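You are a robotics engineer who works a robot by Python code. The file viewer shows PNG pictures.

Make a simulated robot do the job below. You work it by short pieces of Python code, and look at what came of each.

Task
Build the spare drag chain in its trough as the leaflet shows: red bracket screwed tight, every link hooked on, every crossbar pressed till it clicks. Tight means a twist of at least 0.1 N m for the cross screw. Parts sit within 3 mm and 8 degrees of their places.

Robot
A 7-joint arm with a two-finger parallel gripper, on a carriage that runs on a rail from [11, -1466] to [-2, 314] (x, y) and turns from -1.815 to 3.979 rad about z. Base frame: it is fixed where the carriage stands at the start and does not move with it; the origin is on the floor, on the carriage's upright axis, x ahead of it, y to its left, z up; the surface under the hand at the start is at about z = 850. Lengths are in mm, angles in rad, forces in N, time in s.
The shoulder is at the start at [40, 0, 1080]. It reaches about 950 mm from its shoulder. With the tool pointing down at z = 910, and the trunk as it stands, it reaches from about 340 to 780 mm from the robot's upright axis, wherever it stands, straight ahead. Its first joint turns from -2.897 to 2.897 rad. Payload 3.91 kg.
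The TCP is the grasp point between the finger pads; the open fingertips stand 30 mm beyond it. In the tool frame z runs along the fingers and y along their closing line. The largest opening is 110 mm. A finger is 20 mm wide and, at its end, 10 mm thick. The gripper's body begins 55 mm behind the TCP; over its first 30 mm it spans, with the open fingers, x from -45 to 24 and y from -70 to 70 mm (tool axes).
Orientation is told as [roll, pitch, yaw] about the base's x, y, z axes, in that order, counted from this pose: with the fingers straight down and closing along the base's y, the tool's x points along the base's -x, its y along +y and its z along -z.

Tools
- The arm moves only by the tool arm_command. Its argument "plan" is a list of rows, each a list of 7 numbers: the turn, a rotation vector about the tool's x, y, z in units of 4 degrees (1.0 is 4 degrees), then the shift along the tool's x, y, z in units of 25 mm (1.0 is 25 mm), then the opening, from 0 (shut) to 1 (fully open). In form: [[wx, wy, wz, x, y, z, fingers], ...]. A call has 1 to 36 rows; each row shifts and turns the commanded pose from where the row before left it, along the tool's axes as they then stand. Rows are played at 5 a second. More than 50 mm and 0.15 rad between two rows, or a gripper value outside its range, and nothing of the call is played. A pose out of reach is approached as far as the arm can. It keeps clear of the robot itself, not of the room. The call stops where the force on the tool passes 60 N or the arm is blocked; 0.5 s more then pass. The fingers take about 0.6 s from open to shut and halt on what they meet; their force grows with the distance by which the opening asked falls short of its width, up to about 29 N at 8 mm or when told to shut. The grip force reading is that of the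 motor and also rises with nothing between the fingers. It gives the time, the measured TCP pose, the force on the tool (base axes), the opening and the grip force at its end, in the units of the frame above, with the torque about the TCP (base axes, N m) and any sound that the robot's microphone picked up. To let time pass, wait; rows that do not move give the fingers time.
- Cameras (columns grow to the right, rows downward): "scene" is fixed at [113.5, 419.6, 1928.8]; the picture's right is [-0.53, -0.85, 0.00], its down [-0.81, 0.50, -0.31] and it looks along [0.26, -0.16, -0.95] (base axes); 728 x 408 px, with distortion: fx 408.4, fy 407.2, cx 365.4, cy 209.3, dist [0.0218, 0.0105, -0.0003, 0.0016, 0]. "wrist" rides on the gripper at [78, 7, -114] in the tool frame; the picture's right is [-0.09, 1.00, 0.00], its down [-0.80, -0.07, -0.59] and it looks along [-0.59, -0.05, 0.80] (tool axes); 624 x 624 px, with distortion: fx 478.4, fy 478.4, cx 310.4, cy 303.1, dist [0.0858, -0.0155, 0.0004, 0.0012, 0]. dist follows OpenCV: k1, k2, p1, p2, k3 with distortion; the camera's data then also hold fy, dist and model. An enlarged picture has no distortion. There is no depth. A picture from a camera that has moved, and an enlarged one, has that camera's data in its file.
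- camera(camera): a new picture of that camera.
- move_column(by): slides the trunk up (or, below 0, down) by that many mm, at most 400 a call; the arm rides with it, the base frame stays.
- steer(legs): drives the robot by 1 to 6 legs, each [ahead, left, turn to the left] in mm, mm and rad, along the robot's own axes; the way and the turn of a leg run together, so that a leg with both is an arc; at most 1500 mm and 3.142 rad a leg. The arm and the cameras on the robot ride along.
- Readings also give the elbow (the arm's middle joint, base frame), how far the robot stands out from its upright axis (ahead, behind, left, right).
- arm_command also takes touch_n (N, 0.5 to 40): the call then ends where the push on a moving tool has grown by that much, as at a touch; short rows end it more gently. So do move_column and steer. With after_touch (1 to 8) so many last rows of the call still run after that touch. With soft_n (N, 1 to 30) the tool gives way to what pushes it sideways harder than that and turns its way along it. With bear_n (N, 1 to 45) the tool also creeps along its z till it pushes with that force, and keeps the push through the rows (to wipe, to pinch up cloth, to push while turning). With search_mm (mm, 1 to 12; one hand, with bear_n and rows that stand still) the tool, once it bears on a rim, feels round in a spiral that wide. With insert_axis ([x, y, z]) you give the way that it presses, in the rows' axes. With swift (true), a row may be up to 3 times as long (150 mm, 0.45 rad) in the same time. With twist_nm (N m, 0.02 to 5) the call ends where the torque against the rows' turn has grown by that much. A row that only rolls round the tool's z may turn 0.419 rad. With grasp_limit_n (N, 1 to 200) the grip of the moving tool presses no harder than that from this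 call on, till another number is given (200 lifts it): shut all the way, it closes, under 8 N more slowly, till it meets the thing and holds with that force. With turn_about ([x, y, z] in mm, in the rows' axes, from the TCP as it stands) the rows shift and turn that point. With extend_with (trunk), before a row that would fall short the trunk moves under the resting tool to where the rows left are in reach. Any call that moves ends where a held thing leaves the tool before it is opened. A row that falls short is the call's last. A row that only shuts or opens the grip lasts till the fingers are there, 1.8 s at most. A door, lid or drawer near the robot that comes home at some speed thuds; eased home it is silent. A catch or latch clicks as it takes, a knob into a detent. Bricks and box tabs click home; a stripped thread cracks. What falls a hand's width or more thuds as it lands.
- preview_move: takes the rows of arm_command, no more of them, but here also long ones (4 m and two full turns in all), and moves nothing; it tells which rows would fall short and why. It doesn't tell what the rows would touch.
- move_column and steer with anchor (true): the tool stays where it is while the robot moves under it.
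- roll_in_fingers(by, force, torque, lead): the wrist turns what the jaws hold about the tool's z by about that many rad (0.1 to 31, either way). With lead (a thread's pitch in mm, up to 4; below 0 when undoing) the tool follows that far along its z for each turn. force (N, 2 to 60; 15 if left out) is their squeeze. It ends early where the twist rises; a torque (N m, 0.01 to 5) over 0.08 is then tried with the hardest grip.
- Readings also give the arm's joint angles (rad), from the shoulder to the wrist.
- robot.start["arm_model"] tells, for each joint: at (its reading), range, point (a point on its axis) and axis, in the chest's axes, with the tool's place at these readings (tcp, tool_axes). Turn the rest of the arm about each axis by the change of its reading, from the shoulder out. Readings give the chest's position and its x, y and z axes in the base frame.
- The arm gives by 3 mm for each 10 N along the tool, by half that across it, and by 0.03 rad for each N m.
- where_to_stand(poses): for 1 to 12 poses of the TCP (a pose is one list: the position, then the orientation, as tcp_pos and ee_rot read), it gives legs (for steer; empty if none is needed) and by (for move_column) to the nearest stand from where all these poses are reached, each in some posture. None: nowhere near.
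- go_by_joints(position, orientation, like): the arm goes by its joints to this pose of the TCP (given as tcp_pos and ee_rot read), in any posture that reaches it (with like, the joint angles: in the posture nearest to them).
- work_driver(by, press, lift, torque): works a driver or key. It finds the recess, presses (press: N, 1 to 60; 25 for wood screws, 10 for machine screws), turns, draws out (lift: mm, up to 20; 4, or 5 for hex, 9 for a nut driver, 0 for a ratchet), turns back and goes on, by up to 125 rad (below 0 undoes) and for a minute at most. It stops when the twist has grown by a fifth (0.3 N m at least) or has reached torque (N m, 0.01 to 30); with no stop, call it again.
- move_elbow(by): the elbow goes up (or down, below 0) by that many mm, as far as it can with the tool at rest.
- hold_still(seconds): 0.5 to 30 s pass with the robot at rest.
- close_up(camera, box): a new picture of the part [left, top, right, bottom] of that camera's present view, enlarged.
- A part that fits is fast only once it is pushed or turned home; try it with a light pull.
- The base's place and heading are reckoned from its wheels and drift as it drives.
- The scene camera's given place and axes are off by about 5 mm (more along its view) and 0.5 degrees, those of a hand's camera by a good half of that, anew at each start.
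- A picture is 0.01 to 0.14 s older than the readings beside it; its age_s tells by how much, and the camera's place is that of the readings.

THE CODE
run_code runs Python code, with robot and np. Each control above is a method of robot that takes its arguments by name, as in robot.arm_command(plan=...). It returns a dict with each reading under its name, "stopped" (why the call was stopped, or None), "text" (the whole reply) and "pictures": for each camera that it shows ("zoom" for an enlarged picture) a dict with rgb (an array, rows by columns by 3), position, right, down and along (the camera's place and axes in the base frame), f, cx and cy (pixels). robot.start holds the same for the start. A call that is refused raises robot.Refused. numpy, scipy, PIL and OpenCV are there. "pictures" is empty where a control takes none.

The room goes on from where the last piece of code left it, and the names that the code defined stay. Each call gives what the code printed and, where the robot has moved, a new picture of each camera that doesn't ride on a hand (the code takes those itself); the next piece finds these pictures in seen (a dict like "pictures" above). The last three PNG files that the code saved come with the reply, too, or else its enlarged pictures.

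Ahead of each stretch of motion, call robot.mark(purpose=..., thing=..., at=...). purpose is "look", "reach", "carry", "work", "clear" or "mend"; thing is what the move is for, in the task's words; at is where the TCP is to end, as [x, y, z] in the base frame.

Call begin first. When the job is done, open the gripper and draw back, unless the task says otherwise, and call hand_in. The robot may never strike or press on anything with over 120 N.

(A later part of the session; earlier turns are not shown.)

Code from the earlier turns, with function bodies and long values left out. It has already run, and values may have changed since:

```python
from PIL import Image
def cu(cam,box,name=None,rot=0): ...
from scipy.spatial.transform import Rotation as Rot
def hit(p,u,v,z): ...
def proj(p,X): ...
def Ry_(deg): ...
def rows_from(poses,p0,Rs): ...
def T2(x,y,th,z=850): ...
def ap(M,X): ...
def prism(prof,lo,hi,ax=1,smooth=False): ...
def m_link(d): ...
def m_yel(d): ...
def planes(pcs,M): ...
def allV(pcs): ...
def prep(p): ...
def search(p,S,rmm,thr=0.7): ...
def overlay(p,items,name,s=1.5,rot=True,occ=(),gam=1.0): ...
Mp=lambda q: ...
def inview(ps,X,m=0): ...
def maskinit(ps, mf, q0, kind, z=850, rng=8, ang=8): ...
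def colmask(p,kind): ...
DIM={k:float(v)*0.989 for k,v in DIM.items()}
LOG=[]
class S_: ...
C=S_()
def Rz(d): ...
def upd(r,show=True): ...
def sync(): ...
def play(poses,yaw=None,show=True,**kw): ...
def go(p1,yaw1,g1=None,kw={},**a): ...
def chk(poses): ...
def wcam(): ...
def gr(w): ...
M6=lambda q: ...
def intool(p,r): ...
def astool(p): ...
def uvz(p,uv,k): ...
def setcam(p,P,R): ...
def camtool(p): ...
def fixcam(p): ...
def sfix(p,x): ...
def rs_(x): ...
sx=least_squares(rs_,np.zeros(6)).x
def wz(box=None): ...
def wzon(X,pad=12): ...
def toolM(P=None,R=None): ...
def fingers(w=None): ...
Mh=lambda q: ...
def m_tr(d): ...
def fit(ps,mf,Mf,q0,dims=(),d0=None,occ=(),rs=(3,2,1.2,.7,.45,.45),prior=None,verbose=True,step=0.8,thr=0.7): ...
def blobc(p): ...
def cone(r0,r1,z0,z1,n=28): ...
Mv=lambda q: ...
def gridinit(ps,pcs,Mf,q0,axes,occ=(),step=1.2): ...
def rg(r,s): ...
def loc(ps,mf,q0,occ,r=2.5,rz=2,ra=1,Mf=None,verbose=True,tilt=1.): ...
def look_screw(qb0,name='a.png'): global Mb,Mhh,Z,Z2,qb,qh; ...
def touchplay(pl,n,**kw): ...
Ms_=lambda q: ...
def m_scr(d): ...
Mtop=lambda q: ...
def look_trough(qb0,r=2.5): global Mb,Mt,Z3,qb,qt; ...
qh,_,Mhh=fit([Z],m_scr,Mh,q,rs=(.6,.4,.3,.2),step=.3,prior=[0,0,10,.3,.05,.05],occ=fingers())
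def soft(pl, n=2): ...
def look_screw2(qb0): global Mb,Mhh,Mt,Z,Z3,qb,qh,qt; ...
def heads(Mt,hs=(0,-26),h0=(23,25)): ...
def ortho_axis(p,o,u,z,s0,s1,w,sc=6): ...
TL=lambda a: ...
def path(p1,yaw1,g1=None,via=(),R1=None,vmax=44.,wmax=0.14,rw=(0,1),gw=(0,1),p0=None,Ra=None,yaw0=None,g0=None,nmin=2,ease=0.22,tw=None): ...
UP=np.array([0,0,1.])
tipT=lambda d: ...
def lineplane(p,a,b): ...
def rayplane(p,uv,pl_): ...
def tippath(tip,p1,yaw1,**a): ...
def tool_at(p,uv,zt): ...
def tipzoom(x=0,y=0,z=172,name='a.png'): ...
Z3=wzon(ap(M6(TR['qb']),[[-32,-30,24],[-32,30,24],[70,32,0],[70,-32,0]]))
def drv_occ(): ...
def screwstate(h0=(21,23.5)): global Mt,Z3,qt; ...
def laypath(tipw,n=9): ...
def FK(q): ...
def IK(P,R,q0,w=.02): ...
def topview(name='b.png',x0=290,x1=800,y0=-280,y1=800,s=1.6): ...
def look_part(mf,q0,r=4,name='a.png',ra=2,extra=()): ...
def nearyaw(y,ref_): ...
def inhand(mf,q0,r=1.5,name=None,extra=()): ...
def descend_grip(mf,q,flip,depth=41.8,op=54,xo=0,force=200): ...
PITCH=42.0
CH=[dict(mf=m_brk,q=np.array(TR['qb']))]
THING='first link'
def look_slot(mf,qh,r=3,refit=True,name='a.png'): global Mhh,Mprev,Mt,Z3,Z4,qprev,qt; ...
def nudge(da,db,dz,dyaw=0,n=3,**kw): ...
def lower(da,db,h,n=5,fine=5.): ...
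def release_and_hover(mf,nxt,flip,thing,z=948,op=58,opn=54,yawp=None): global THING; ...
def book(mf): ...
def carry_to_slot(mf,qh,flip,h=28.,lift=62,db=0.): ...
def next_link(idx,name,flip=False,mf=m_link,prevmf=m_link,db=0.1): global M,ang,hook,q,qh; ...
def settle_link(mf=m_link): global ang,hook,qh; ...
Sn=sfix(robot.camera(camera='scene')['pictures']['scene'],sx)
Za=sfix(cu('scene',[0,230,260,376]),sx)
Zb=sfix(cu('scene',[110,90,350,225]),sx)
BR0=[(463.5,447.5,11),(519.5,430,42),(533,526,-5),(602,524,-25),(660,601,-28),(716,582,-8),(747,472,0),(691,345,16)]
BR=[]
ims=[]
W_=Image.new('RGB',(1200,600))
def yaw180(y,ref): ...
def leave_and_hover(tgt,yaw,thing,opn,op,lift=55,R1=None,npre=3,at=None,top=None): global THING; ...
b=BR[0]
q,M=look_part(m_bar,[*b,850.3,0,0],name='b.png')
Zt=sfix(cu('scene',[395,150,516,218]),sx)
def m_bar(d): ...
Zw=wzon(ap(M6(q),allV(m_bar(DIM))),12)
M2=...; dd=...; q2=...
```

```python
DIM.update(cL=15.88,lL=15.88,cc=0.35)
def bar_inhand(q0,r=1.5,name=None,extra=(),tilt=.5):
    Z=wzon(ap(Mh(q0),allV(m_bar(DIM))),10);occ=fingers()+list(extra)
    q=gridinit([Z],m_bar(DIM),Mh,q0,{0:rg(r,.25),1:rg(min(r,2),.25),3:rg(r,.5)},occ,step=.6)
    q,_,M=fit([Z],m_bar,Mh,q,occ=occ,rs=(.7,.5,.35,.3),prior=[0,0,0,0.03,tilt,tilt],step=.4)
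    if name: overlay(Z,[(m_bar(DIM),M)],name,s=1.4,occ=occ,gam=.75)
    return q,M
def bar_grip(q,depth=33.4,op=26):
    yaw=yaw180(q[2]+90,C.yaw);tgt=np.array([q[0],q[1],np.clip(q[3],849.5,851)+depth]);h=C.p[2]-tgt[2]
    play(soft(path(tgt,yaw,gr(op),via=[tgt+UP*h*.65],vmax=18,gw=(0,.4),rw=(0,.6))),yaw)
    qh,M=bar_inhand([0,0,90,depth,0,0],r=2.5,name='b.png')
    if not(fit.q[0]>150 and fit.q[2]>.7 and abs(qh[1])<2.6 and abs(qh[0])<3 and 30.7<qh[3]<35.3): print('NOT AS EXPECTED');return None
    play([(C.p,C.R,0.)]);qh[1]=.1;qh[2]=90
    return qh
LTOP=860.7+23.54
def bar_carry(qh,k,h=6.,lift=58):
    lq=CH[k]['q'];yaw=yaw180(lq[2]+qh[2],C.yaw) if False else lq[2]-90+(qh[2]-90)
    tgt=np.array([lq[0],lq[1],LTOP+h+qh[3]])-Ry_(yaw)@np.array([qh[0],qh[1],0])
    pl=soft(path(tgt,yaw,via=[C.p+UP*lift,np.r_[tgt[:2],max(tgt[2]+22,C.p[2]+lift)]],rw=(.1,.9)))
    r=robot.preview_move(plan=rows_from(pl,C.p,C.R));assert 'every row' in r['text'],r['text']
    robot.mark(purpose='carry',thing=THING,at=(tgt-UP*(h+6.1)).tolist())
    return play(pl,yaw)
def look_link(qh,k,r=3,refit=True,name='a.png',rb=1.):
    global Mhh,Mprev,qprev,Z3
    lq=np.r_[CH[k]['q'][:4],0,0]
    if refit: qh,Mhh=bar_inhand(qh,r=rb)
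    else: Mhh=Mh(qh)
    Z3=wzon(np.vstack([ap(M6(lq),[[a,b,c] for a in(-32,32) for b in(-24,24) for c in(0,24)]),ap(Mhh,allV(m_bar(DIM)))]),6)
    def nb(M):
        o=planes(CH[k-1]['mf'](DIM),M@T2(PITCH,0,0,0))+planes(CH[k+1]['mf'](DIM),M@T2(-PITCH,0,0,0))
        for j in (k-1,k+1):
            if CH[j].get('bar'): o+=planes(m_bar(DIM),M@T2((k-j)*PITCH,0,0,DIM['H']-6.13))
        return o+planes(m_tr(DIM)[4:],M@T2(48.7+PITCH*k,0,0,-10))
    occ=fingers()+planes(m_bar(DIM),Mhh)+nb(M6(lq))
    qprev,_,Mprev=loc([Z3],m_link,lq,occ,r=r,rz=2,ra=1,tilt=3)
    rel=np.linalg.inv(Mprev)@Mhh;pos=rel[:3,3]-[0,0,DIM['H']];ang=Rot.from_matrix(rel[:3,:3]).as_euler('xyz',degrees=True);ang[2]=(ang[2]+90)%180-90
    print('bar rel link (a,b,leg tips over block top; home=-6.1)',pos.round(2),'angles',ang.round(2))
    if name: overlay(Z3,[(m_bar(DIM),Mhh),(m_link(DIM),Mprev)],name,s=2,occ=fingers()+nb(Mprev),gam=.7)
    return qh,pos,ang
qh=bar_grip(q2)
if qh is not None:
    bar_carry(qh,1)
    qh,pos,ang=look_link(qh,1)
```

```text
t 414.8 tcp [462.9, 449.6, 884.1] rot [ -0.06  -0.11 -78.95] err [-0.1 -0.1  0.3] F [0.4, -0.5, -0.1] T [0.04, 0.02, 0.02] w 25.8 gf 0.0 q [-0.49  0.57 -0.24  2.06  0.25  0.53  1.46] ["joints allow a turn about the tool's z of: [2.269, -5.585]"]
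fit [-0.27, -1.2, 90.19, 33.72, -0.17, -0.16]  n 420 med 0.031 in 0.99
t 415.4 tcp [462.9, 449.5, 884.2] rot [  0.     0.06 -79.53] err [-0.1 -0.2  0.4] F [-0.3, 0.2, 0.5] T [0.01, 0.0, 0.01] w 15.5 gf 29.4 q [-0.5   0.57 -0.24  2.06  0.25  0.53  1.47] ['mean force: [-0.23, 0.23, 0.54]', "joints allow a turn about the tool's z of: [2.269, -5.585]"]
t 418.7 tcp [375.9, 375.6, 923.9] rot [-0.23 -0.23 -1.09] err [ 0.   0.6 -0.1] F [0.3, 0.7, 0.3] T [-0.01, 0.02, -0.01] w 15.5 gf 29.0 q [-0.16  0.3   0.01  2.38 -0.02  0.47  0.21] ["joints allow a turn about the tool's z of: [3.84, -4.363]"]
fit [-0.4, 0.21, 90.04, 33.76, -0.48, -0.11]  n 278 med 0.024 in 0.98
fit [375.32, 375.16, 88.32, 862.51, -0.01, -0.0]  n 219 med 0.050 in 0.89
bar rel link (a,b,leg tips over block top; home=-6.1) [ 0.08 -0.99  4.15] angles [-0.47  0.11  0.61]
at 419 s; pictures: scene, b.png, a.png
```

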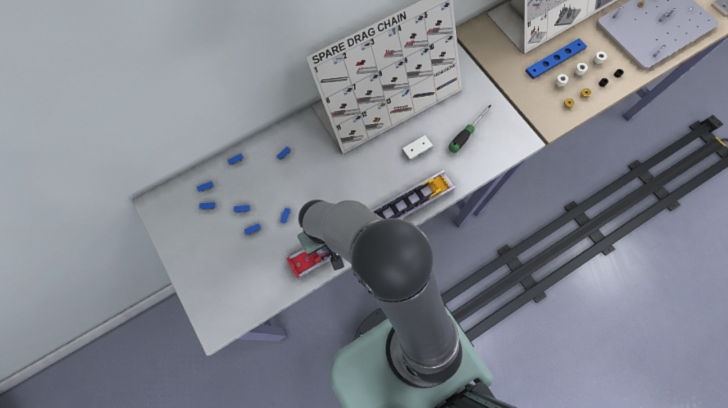

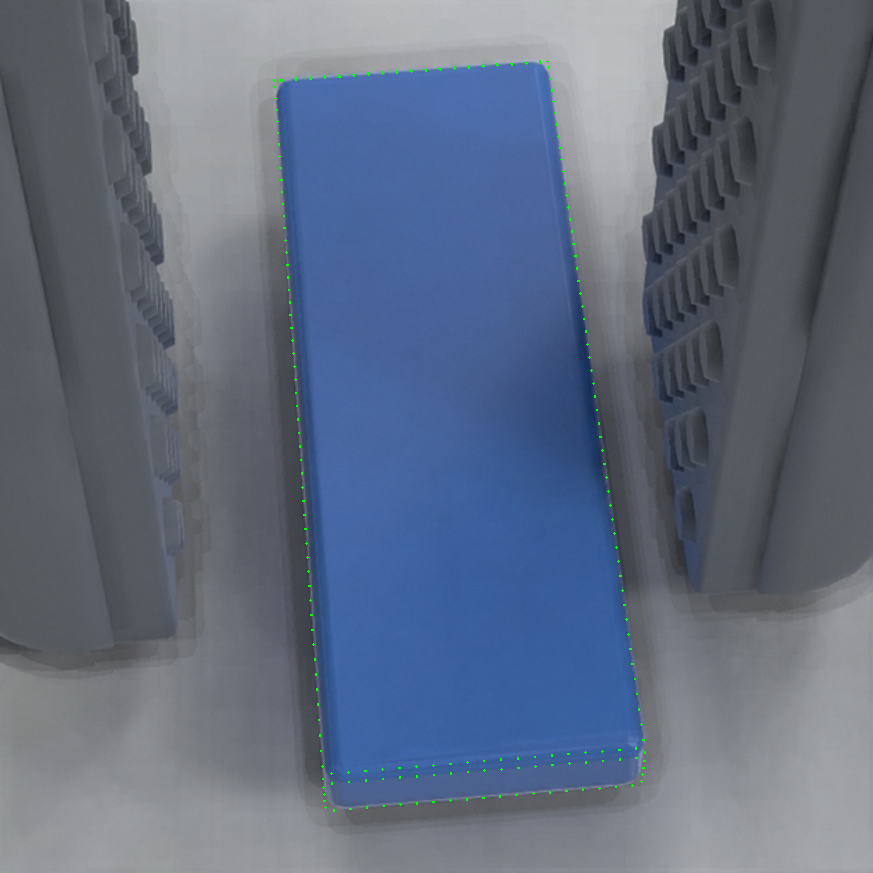

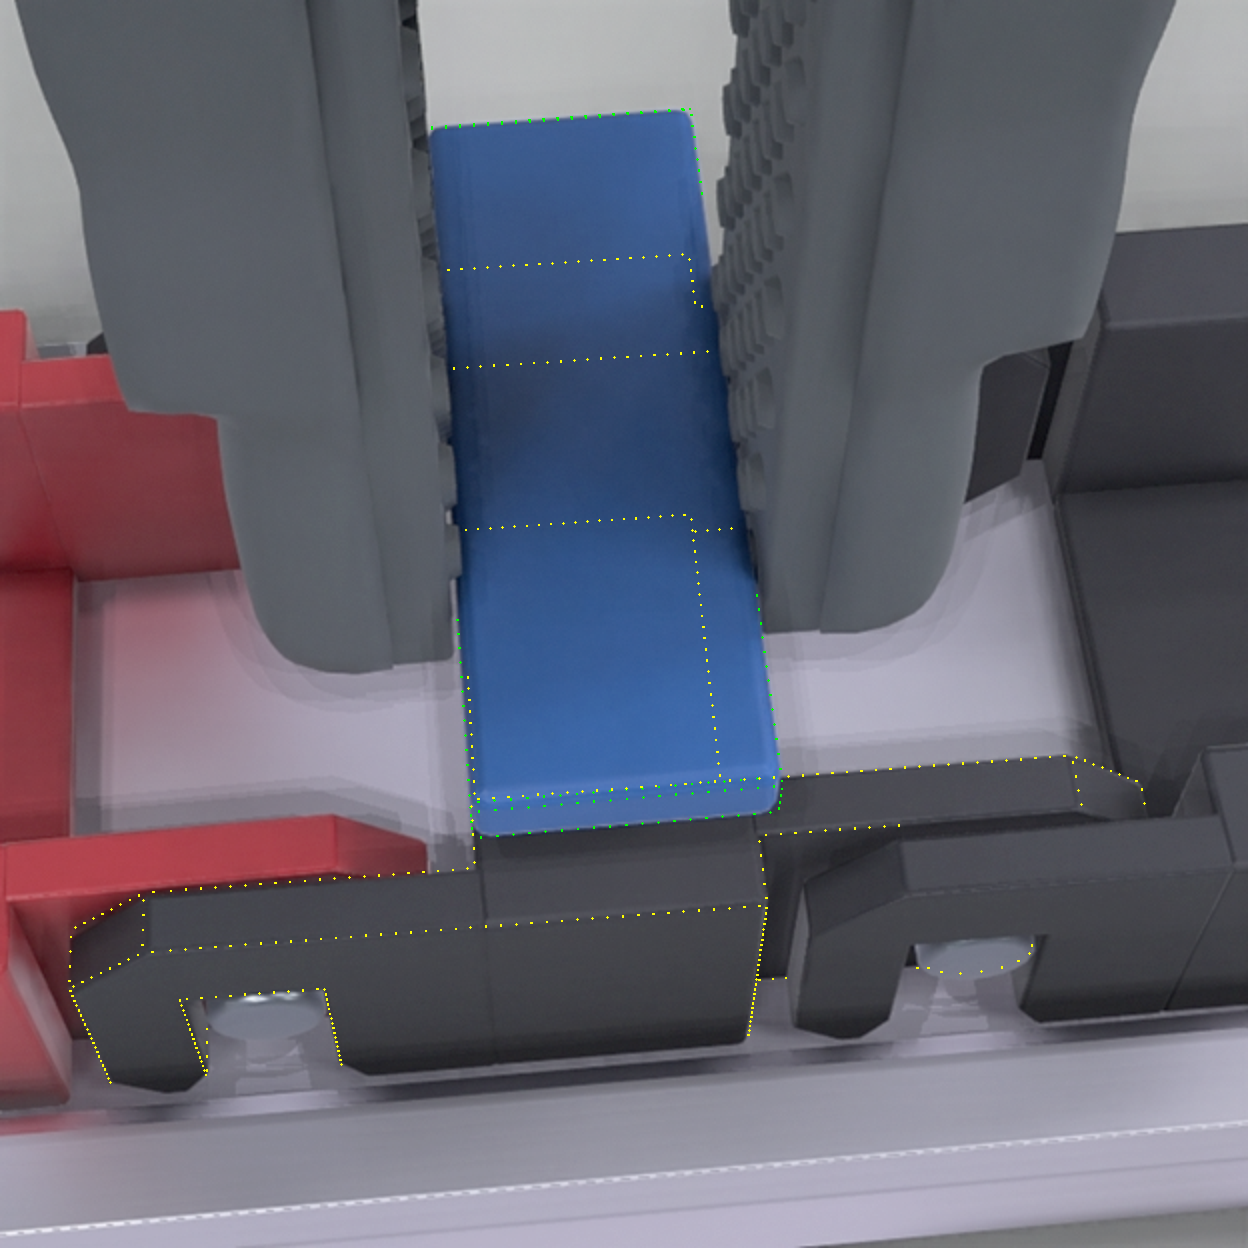

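```python
def bar_press(da,db,h,n=22,dyaw=0):
    dv=Rz(qprev[2])@np.array([da,db,0]);p0=C.p.copy();tot=h+6.1+n*.3+3;zs=[.5,1.7]
    while zs[-1]<tot: zs.append(zs[-1]+1.8)
    robot.mark(purpose='work',thing=THING,at=(p0+dv-UP*(h+6.1)).tolist())
    R=Ry_(dyaw)@Ry_(0).T@C.R
    r=touchplay([(p0+dv-UP*z,R,C.g) for z in zs],n);C.yaw+=dyaw;print('went down %.1f of %.1f'%(p0[2]-C.p[2],h+6.1));return r
r=bar_press(0,0.45,pos[2],dyaw=-0.3)
print(r['text'])
qh,pos,ang=look_link(qh,1,r=2,rb=2)
```

```text
t 421.7 tcp [376.9, 376.2, 912.9] rot [ 0.06 -0.11 -1.43] err [ 1.5  1.2 10.4] F [0.6, 0.3, 2.7] T [0.01, -0.04, 0.01] w 15.5 gf 29.0 q [-0.15  0.32  0.01  2.38 -0.01  0.44  0.2 ] ["joints allow a turn about the tool's z of: [3.84, -4.363]", "stopped in row 13: the force on the tool changed by as much as was asked; the commanded pose now lies on the row's line, as far along as the tool got"]
STOPPED stopped in row 13: the force on the tool changed by as much as was asked; the commanded pose now lies on the row's line, as far along as the tool got
went down 11.1 of 10.3
time_s: 421.7
tcp_pos: [376.9, 376.2, 912.9]
ee_rot: [0.001, -0.002, -0.025]
ft_force: [0.6, 0.3, 2.7]
torque: [0.01, -0.04, 0.01]
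width: 15.5
gripper_force: 29.0
joint angles: [-0.154, 0.321, 0.012, 2.382, -0.01, 0.438, 0.202]
elbow: [189.0, 344.3, 1427.0]
joints allow a turn about the tool's z of: [3.84, -4.363]
trunk travel left (down, up): [-526.0, 64.0]
robot x, y, heading: [-4.3, 320.2, 0.005]
stands out: [430.0, 209.0, 273.0, 1994.0]
chest position: [-2.7, 317.7, 1081.0]
chest axes: [[1.0, 0.0049, 0.0], [-0.0049, 1.0, 0.0], [0.0, 0.0, 1.0]]
stopped in row 13: the force on the tool changed by as much as was asked; the commanded pose now lies on the row's line, as far along as the tool got
fit [-0.42, 0.21, 89.99, 33.79, -0.48, -0.11]  n 277 med 0.029 in 0.99
fit [375.48, 375.24, 88.96, 860.64, -0.01, -0.0]  n 182 med 0.039 in 0.92
bar rel link (a,b,leg tips over block top; home=-6.1) [-0.01 -0.4  -5.07] angles [-0.47  0.11 -0.28]
at 422 s; pictures: scene, a.png
```

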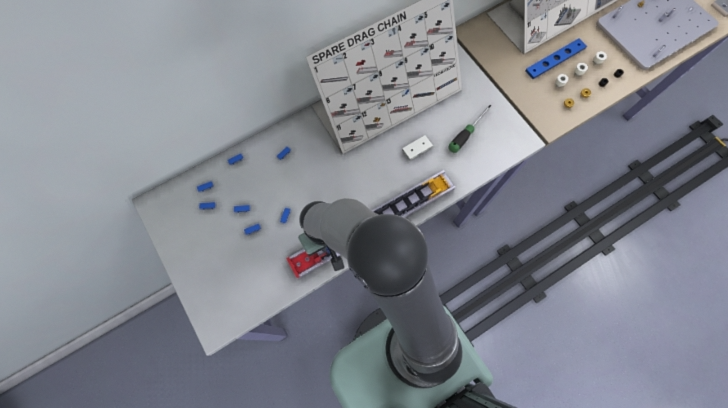

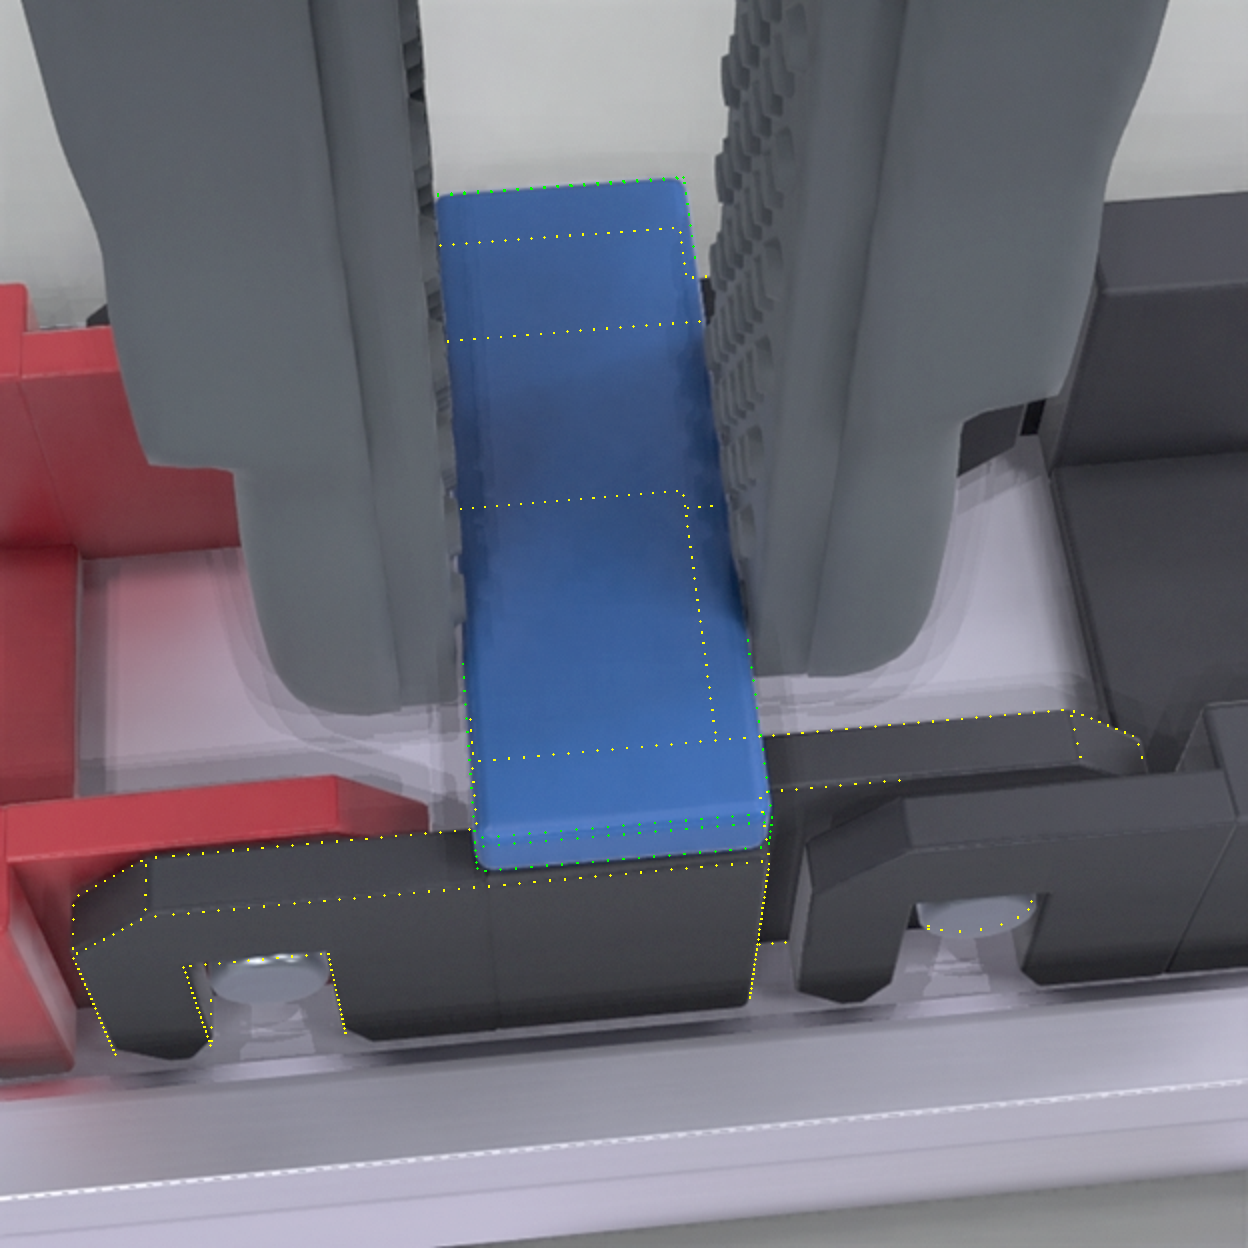

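```python
print(set(k for l in LOG for k in l))
for l in LOG:
    if 'sound' in l['text'].lower() or 'click' in l['text'].lower(): print(l['time_s'],[x for x in l['text'].split('\n') if 'sound' in x.lower() or 'click' in x.lower()])
Zg=wzon(ap(Mprev,[[-12,21.5,24],[12,21.5,24],[0,21.5,10],[0,21.5,30]]),4)
Image.fromarray((255*(np.asarray(Zg['rgb'])/255.)**.6).astype(np.uint8)).rotate(180).resize((1248,1248),Image.BICUBIC).save('a.png')
Zl=cu('scene',[380,92,428,119]);Image.fromarray(np.asarray(Zl['rgb'])).resize((1456,818),Image.BICUBIC).save('b.png')
```

```text
{'stands out', 'ee_rot', 'gripper_force', "joints allow a turn about the tool's z of", 'elbow', 'stopped', 'joint angles', 'mean force', 'width', 'chest position', 'stopped in row 12', 'text', 'turned', 'time_s', 'stopped in row 13', 'ft_force', 'stopped in row 4', 'stopped in row 7', 'chest axes', 'trunk travel left (down, up)', 'stopped in row 11', 'robot x, y, heading', 'torque', 'stopped in row 10', 'tcp_pos', 'stopped in row 5', 'stopped in row 9'}
at 422 s; pictures: a.png, b.png
```

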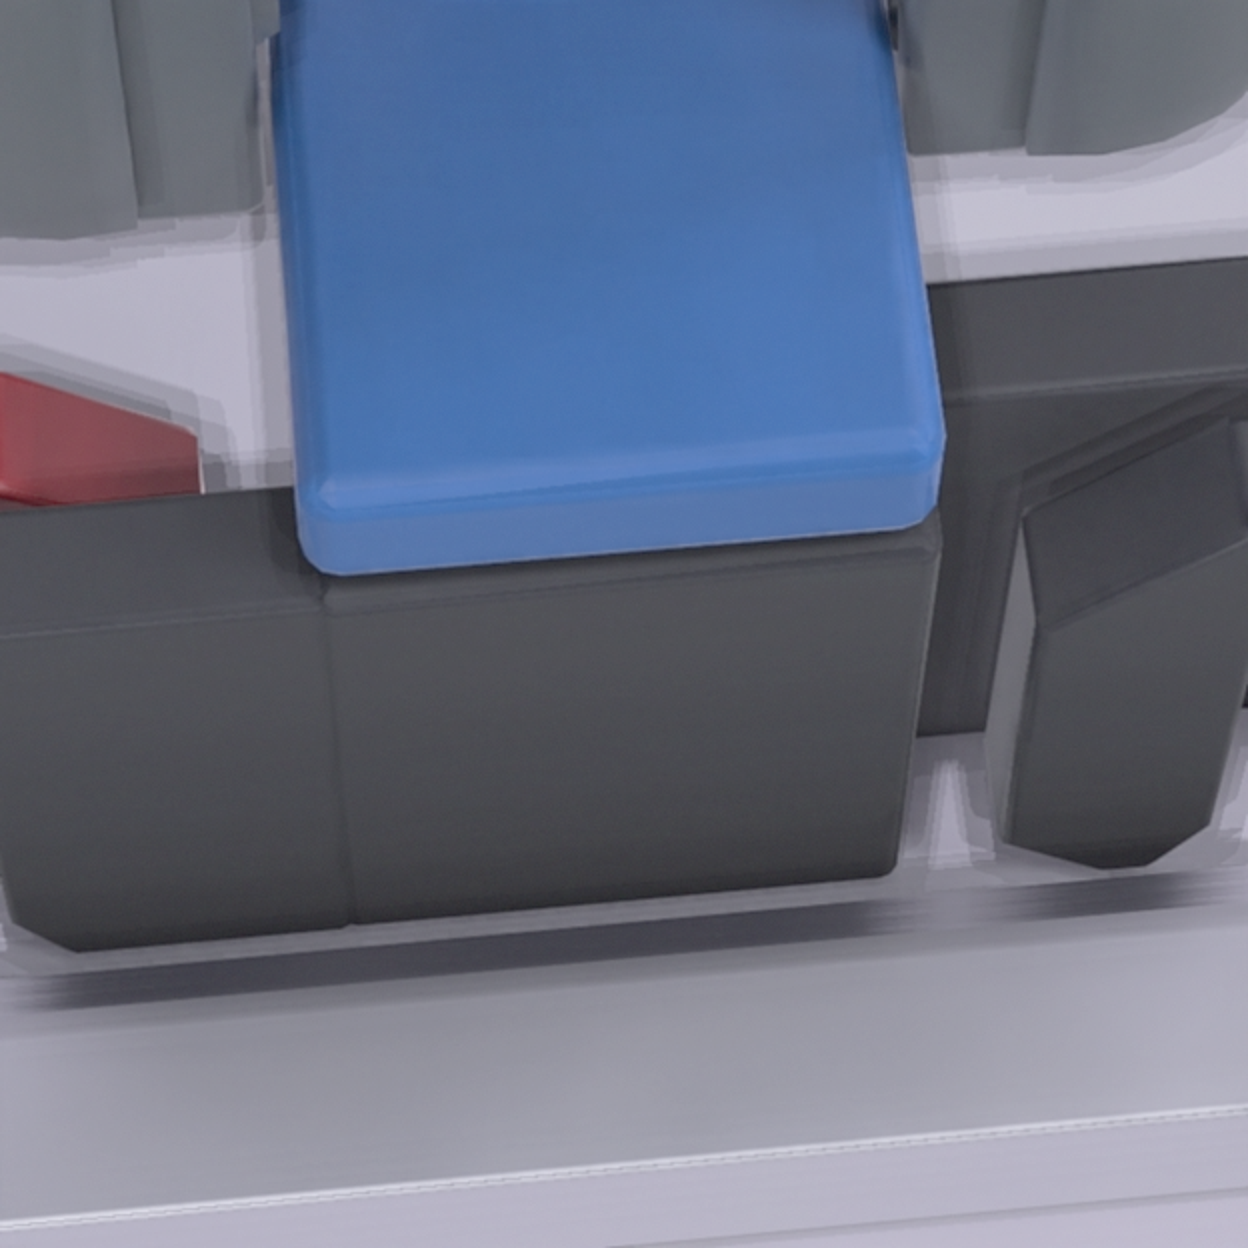

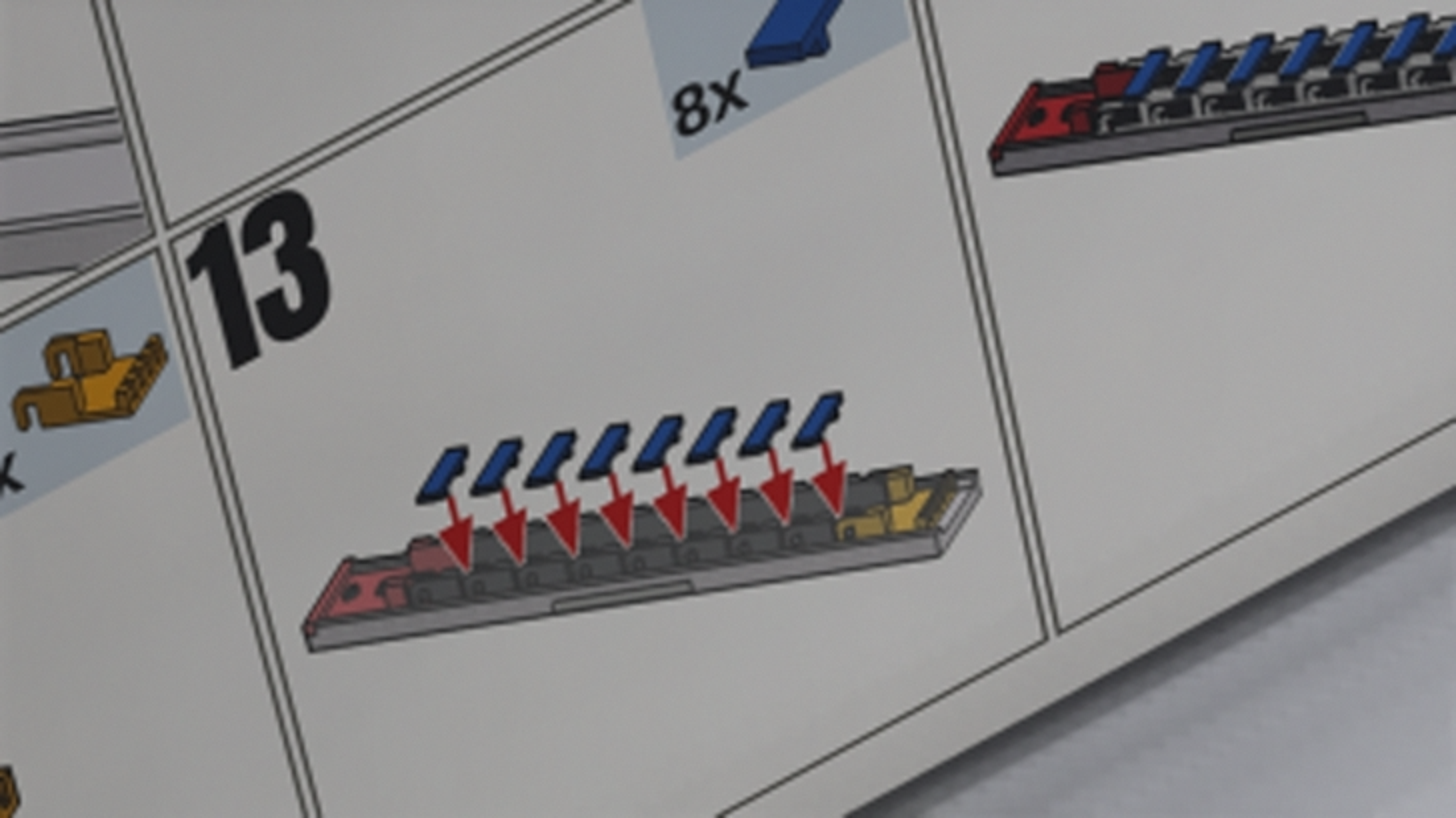

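```python
robot.mark(purpose='work',thing=THING,at=(C.p-UP*1).tolist())
r=play([(C.p,C.R,0.)]*7,bear_n=32)
print(r['text'])
sync_z=C.mp[2]
```

```text
t 423.4 tcp [376.4, 375.2, 913.3] rot [ 0.06  0.   -1.43] err [1.  0.2 0.4] F [-2.2, -1.0, 33.1] T [-0.03, 0.21, -0.03] w 15.5 gf 29.5 q [-0.15  0.33  0.01  2.38 -0.01  0.44  0.2 ] ['mean force: [-3.09, -0.54, 27.74]', "joints allow a turn about the tool's z of: [3.84, -4.363]", 'heard: snap']
time_s: 423.4
tcp_pos: [376.4, 375.2, 913.3]
ee_rot: [0.001, 0.0, -0.025]
ft_force: [-2.2, -1.0, 33.1]
mean force: [-3.09, -0.54, 27.74]
torque: [-0.03, 0.21, -0.03]
width: 15.5
gripper_force: 29.5
joint angles: [-0.152, 0.326, 0.012, 2.379, -0.01, 0.436, 0.202]
elbow: [193.3, 342.2, 1427.4]
joints allow a turn about the tool's z of: [3.84, -4.363]
trunk travel left (down, up): [-526.0, 64.0]
robot x, y, heading: [-4.3, 320.3, 0.005]
stands out: [430.0, 209.0, 273.0, 1994.0]
chest position: [-3.7, 317.2, 1080.8]
chest axes: [[1.0, 0.0049, 0.0013], [-0.0049, 1.0, 0.0002], [-0.0013, -0.0002, 1.0]]
heard: snap
at 423 s; pictures: scene
```

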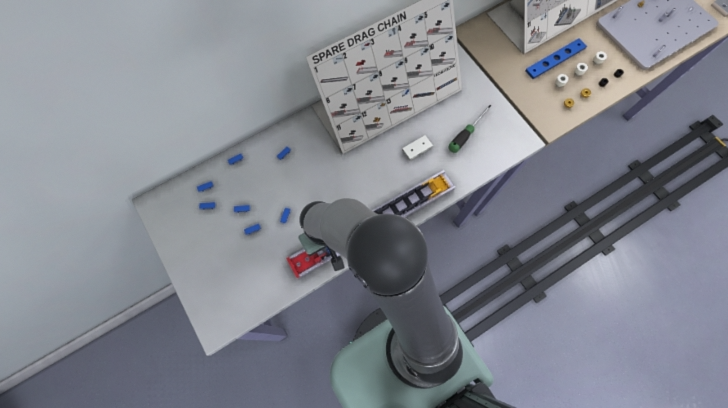

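```python
qh,pos,ang=look_link(qh,1,r=2,rb=1.5,name='b.png')
p0=C.p.copy()
r=play([(p0+UP*z,C.R,0.) for z in (3,6.5,8.5,9)])
print('true z',C.mp[2])
```

```text
fit [-0.37, 0.22, 89.95, 33.63, -0.56, -0.11]  n 277 med 0.030 in 0.99
fit [375.78, 375.23, 88.93, 861.15, -0.02, 0.0]  n 202 med 0.054 in 0.87
bar rel link (a,b,leg tips over block top; home=-6.1) [-0.   -0.05 -5.42] angles [-0.54  0.11 -0.21]
t 424.4 tcp [376.5, 375.4, 913.4] rot [-0.11  0.   -1.43] err [ 1.1  0.4 -8.5] F [-1.8, -2.9, 6.1] T [-0.05, 0.13, 0.0] w 15.5 gf 28.8 q [-0.16  0.32  0.01  2.38 -0.01  0.44  0.21] ["joints allow a turn about the tool's z of: [3.84, -4.363]"]
true z 913.4
at 424 s; pictures: scene, b.png
```

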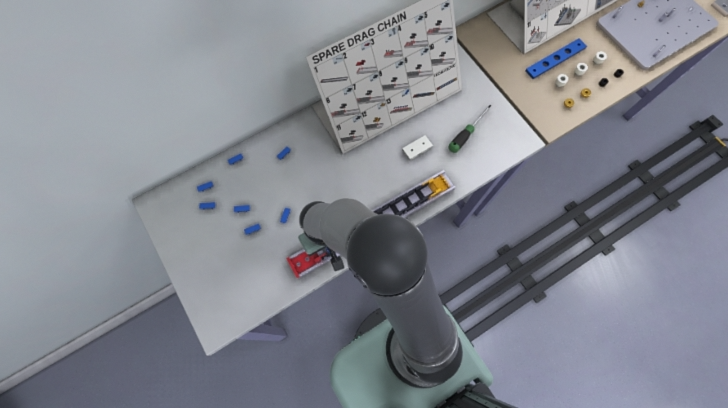

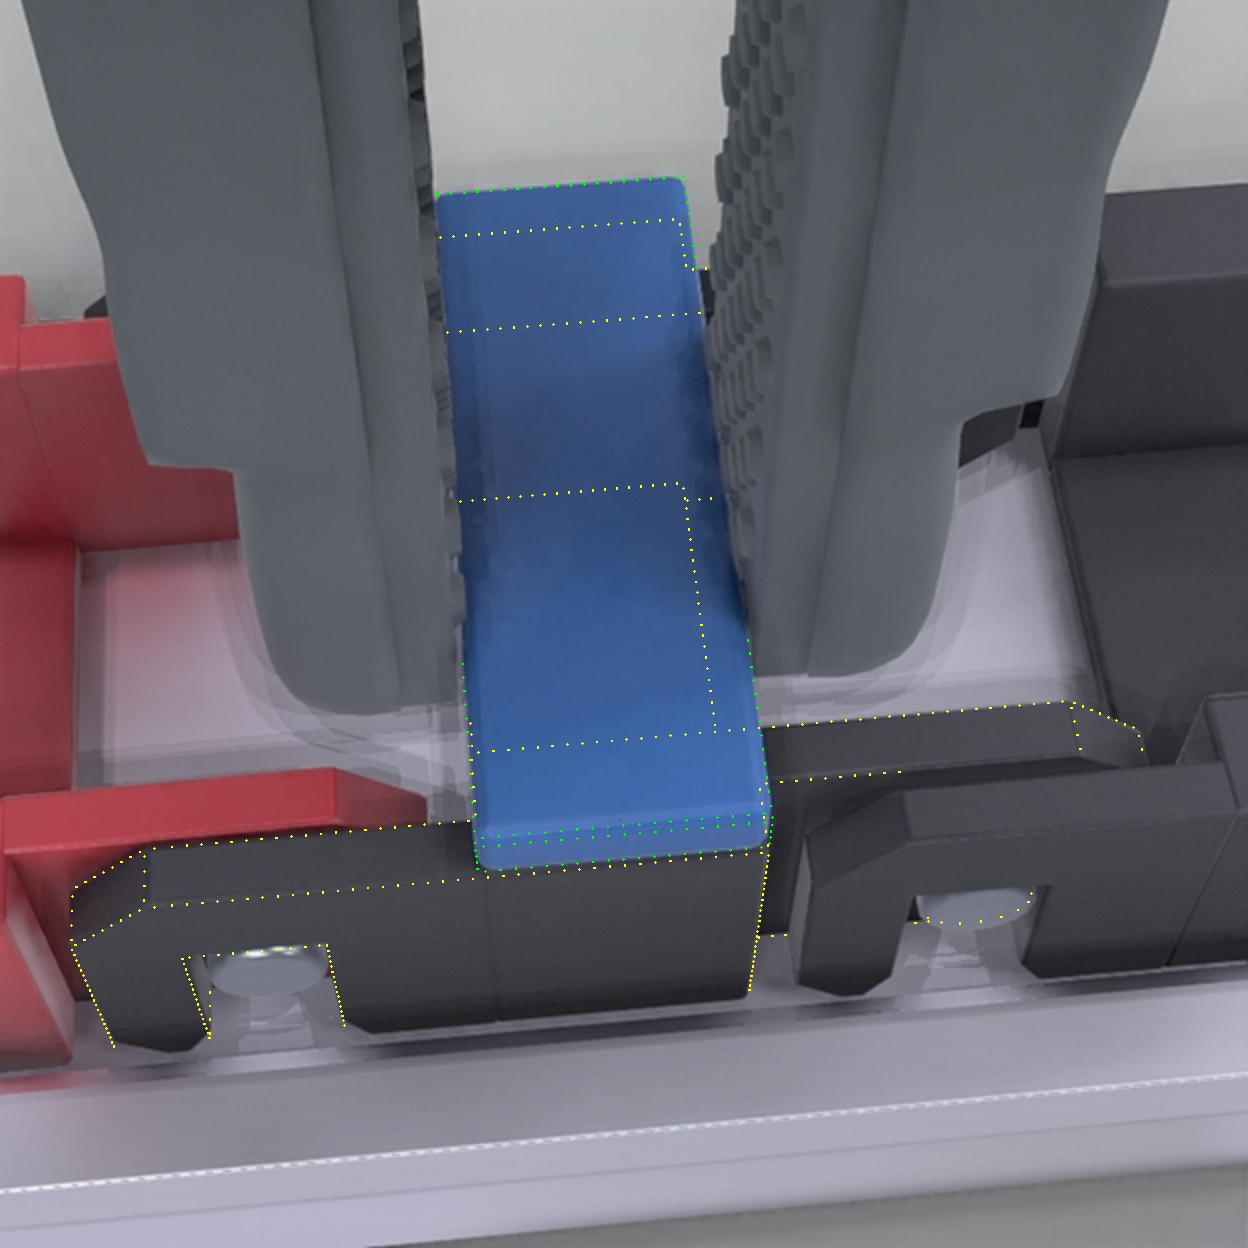

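```python
C.p[2]=913.4-1.8
robot.mark(purpose='work',thing=THING,at=(C.p+UP*4).tolist())
p0=C.p.copy()
r=play([(p0+UP*z,C.R,0.) for z in (1.5,3,3.8,4)])
qh,pos,ang=look_link(qh,1,r=2,rb=1.,name='b.png')
```

```text
t 425.3 tcp [376.0, 376.2, 914.7] rot [-0.17 -0.11 -1.32] err [ 0.6  1.2 -0.9] F [-0.8, -2.4, -1.1] T [-0.14, 0.04, 0.08] w 15.5 gf 29.4 q [-0.16  0.32  0.01  2.38 -0.02  0.44  0.21] ["joints allow a turn about the tool's z of: [3.84, -4.363]"]
fit [-0.38, 0.21, 89.95, 33.63, -0.57, -0.11]  n 278 med 0.030 in 0.98
fit [375.78, 375.2, 88.95, 863.79, -0.02, -0.0]  n 216 med 0.057 in 0.92
bar rel link (a,b,leg tips over block top; home=-6.1) [ 0.02 -0.06 -5.36] angles [-0.55  0.11 -0.23]
at 425 s; pictures: scene, b.png
```

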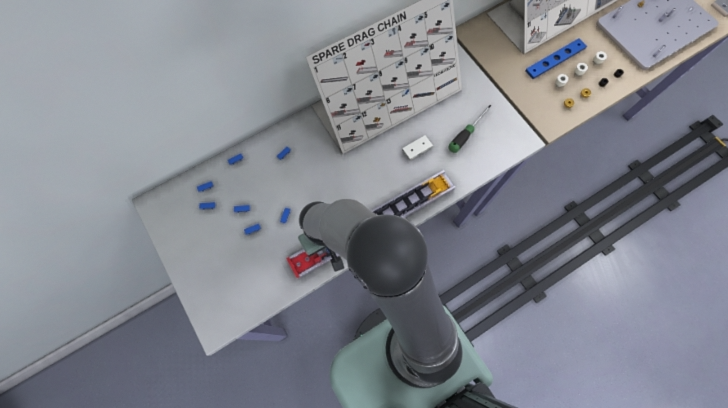

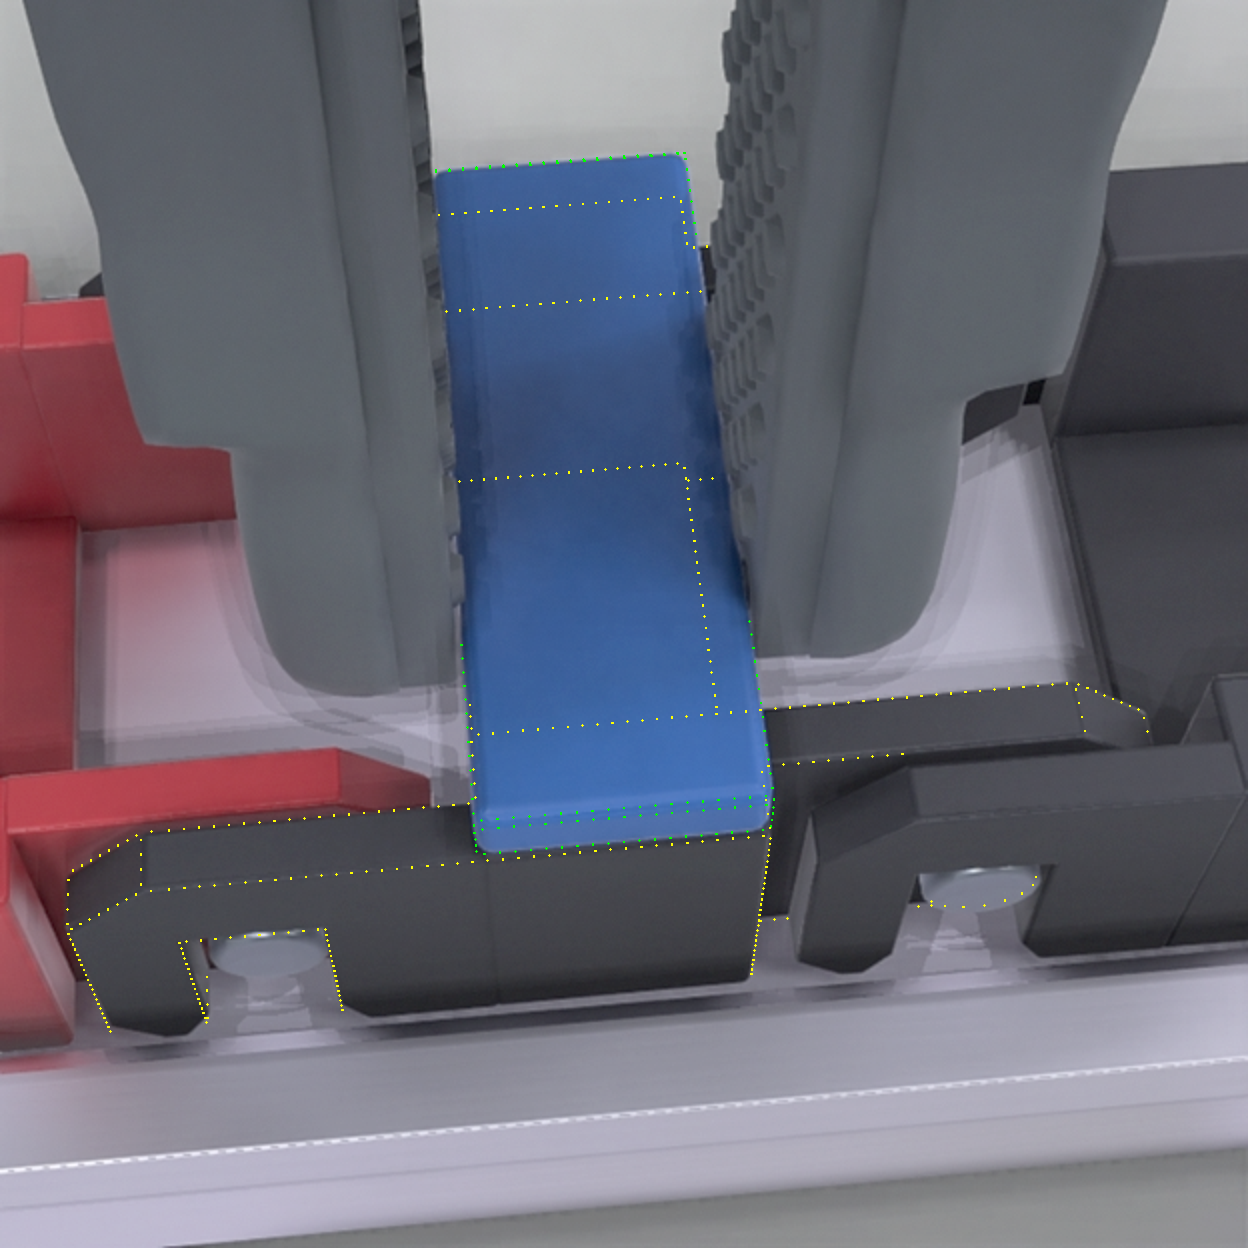

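```python
CH[1]['bar']=True
robot.mark(purpose='clear',thing=THING,at=(C.p+UP*40).tolist())
p0=C.p.copy();play([(p0-UP*1.2,C.R,0.),(p0-UP*1.8,C.R,0.)],show=False)
def next_bar(i,k,name,npre=2,opn=26):
    global q,M,qh,pos,ang
    b=BR[i]+[0,1.5,0]
    leave_and_hover([b[0],b[1],928],yaw180(b[2]+90,C.yaw),name,opn,34,lift=42,npre=npre,top=952)
    Z=wzon(ap(M6([*b,850.3,0,0]),allV(m_bar(DIM))),22);occ=fingers()
    q=gridinit([Z],m_bar(DIM),M6,[*b,850.3,0,0],{0:rg(4,.5),1:rg(4,.5),2:rg(2,1),3:rg(1,1)},occ)
    q,_,M=fit([Z],m_bar,M6,q,occ=occ,rs=(.9,.7,.5,.35,.3),prior=[0,0,0,.05,3,3],step=.4)
    if fit.q[0]<300 or fit.q[2]<.8: overlay(Z,[(m_bar(DIM),M)],'b.png');print('CHECK PICTURE');return
    qh=bar_grip(q)
    if qh is None: return
    if abs(C.last['width']-15.5)>1: print('width?');return
    bar_carry(qh,k)
    qh,pos,ang=look_link(qh,k)
next_bar(1,2,'second crossbar')
```

```text
t 429.4 tcp [518.0, 433.8, 928.8] rot [ -0.17   0.06 -47.96] err [-0.3  1.9  0.8] F [0.2, 0.7, 0.1] T [0.01, -0.01, 0.0] w 33.2 gf 0.1 q [-0.35  0.56 -0.15  1.88  0.12  0.71  0.97] ["joints allow a turn about the tool's z of: [2.793, -4.887]"]
fit [517.37, 430.46, 42.04, 849.87, 0.01, 0.01]  n 525 med 0.040 in 0.96
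t 430.9 tcp [516.8, 431.0, 884.2] rot [ -0.11   0.06 -47.96] err [-0.6  0.5  0.9] F [-0.6, 0.0, 0.3] T [0.02, -0.03, 0.03] w 26.3 gf 0.1 q [-0.33  0.64 -0.13  1.9   0.14  0.61  0.96] ["joints allow a turn about the tool's z of: [2.793, -4.887]"]
fit [-0.02, 0.93, 89.92, 33.84, -0.32, -0.19]  n 419 med 0.037 in 0.98
t 431.5 tcp [516.8, 431.0, 884.2] rot [ -0.17   0.06 -47.96] err [-0.6  0.5  0.9] F [0.4, 0.3, 0.0] T [0.02, 0.01, 0.01] w 15.0 gf 29.6 q [-0.33  0.64 -0.13  1.9   0.14  0.61  0.96] ['mean force: [-0.3, 0.36, -0.15]', "joints allow a turn about the tool's z of: [2.793, -4.887]"]
t 434.2 tcp [375.4, 332.7, 925.2] rot [-0.4  -0.06 -1.6 ] err [-0.1 -1.1  1.1] F [-0.1, 0.2, 0.3] T [-0.02, 0.0, 0.01] w 15.0 gf 29.0 q [-0.04  0.29  0.01  2.39 -0.02  0.47  0.09] ["joints allow a turn about the tool's z of: [4.014, -4.189]"]
fit [0.21, 0.16, 89.93, 33.18, -0.22, -0.21]  n 272 med 0.030 in 0.99
fit [375.07, 334.66, 88.85, 861.3, -0.01, -0.01]  n 225 med 0.071 in 0.88
bar rel link (a,b,leg tips over block top; home=-6.1) [-0.73 -0.27  6.06] angles [-0.21  0.22 -0.11]
at 434 s; pictures: scene, b.png, a.png
```

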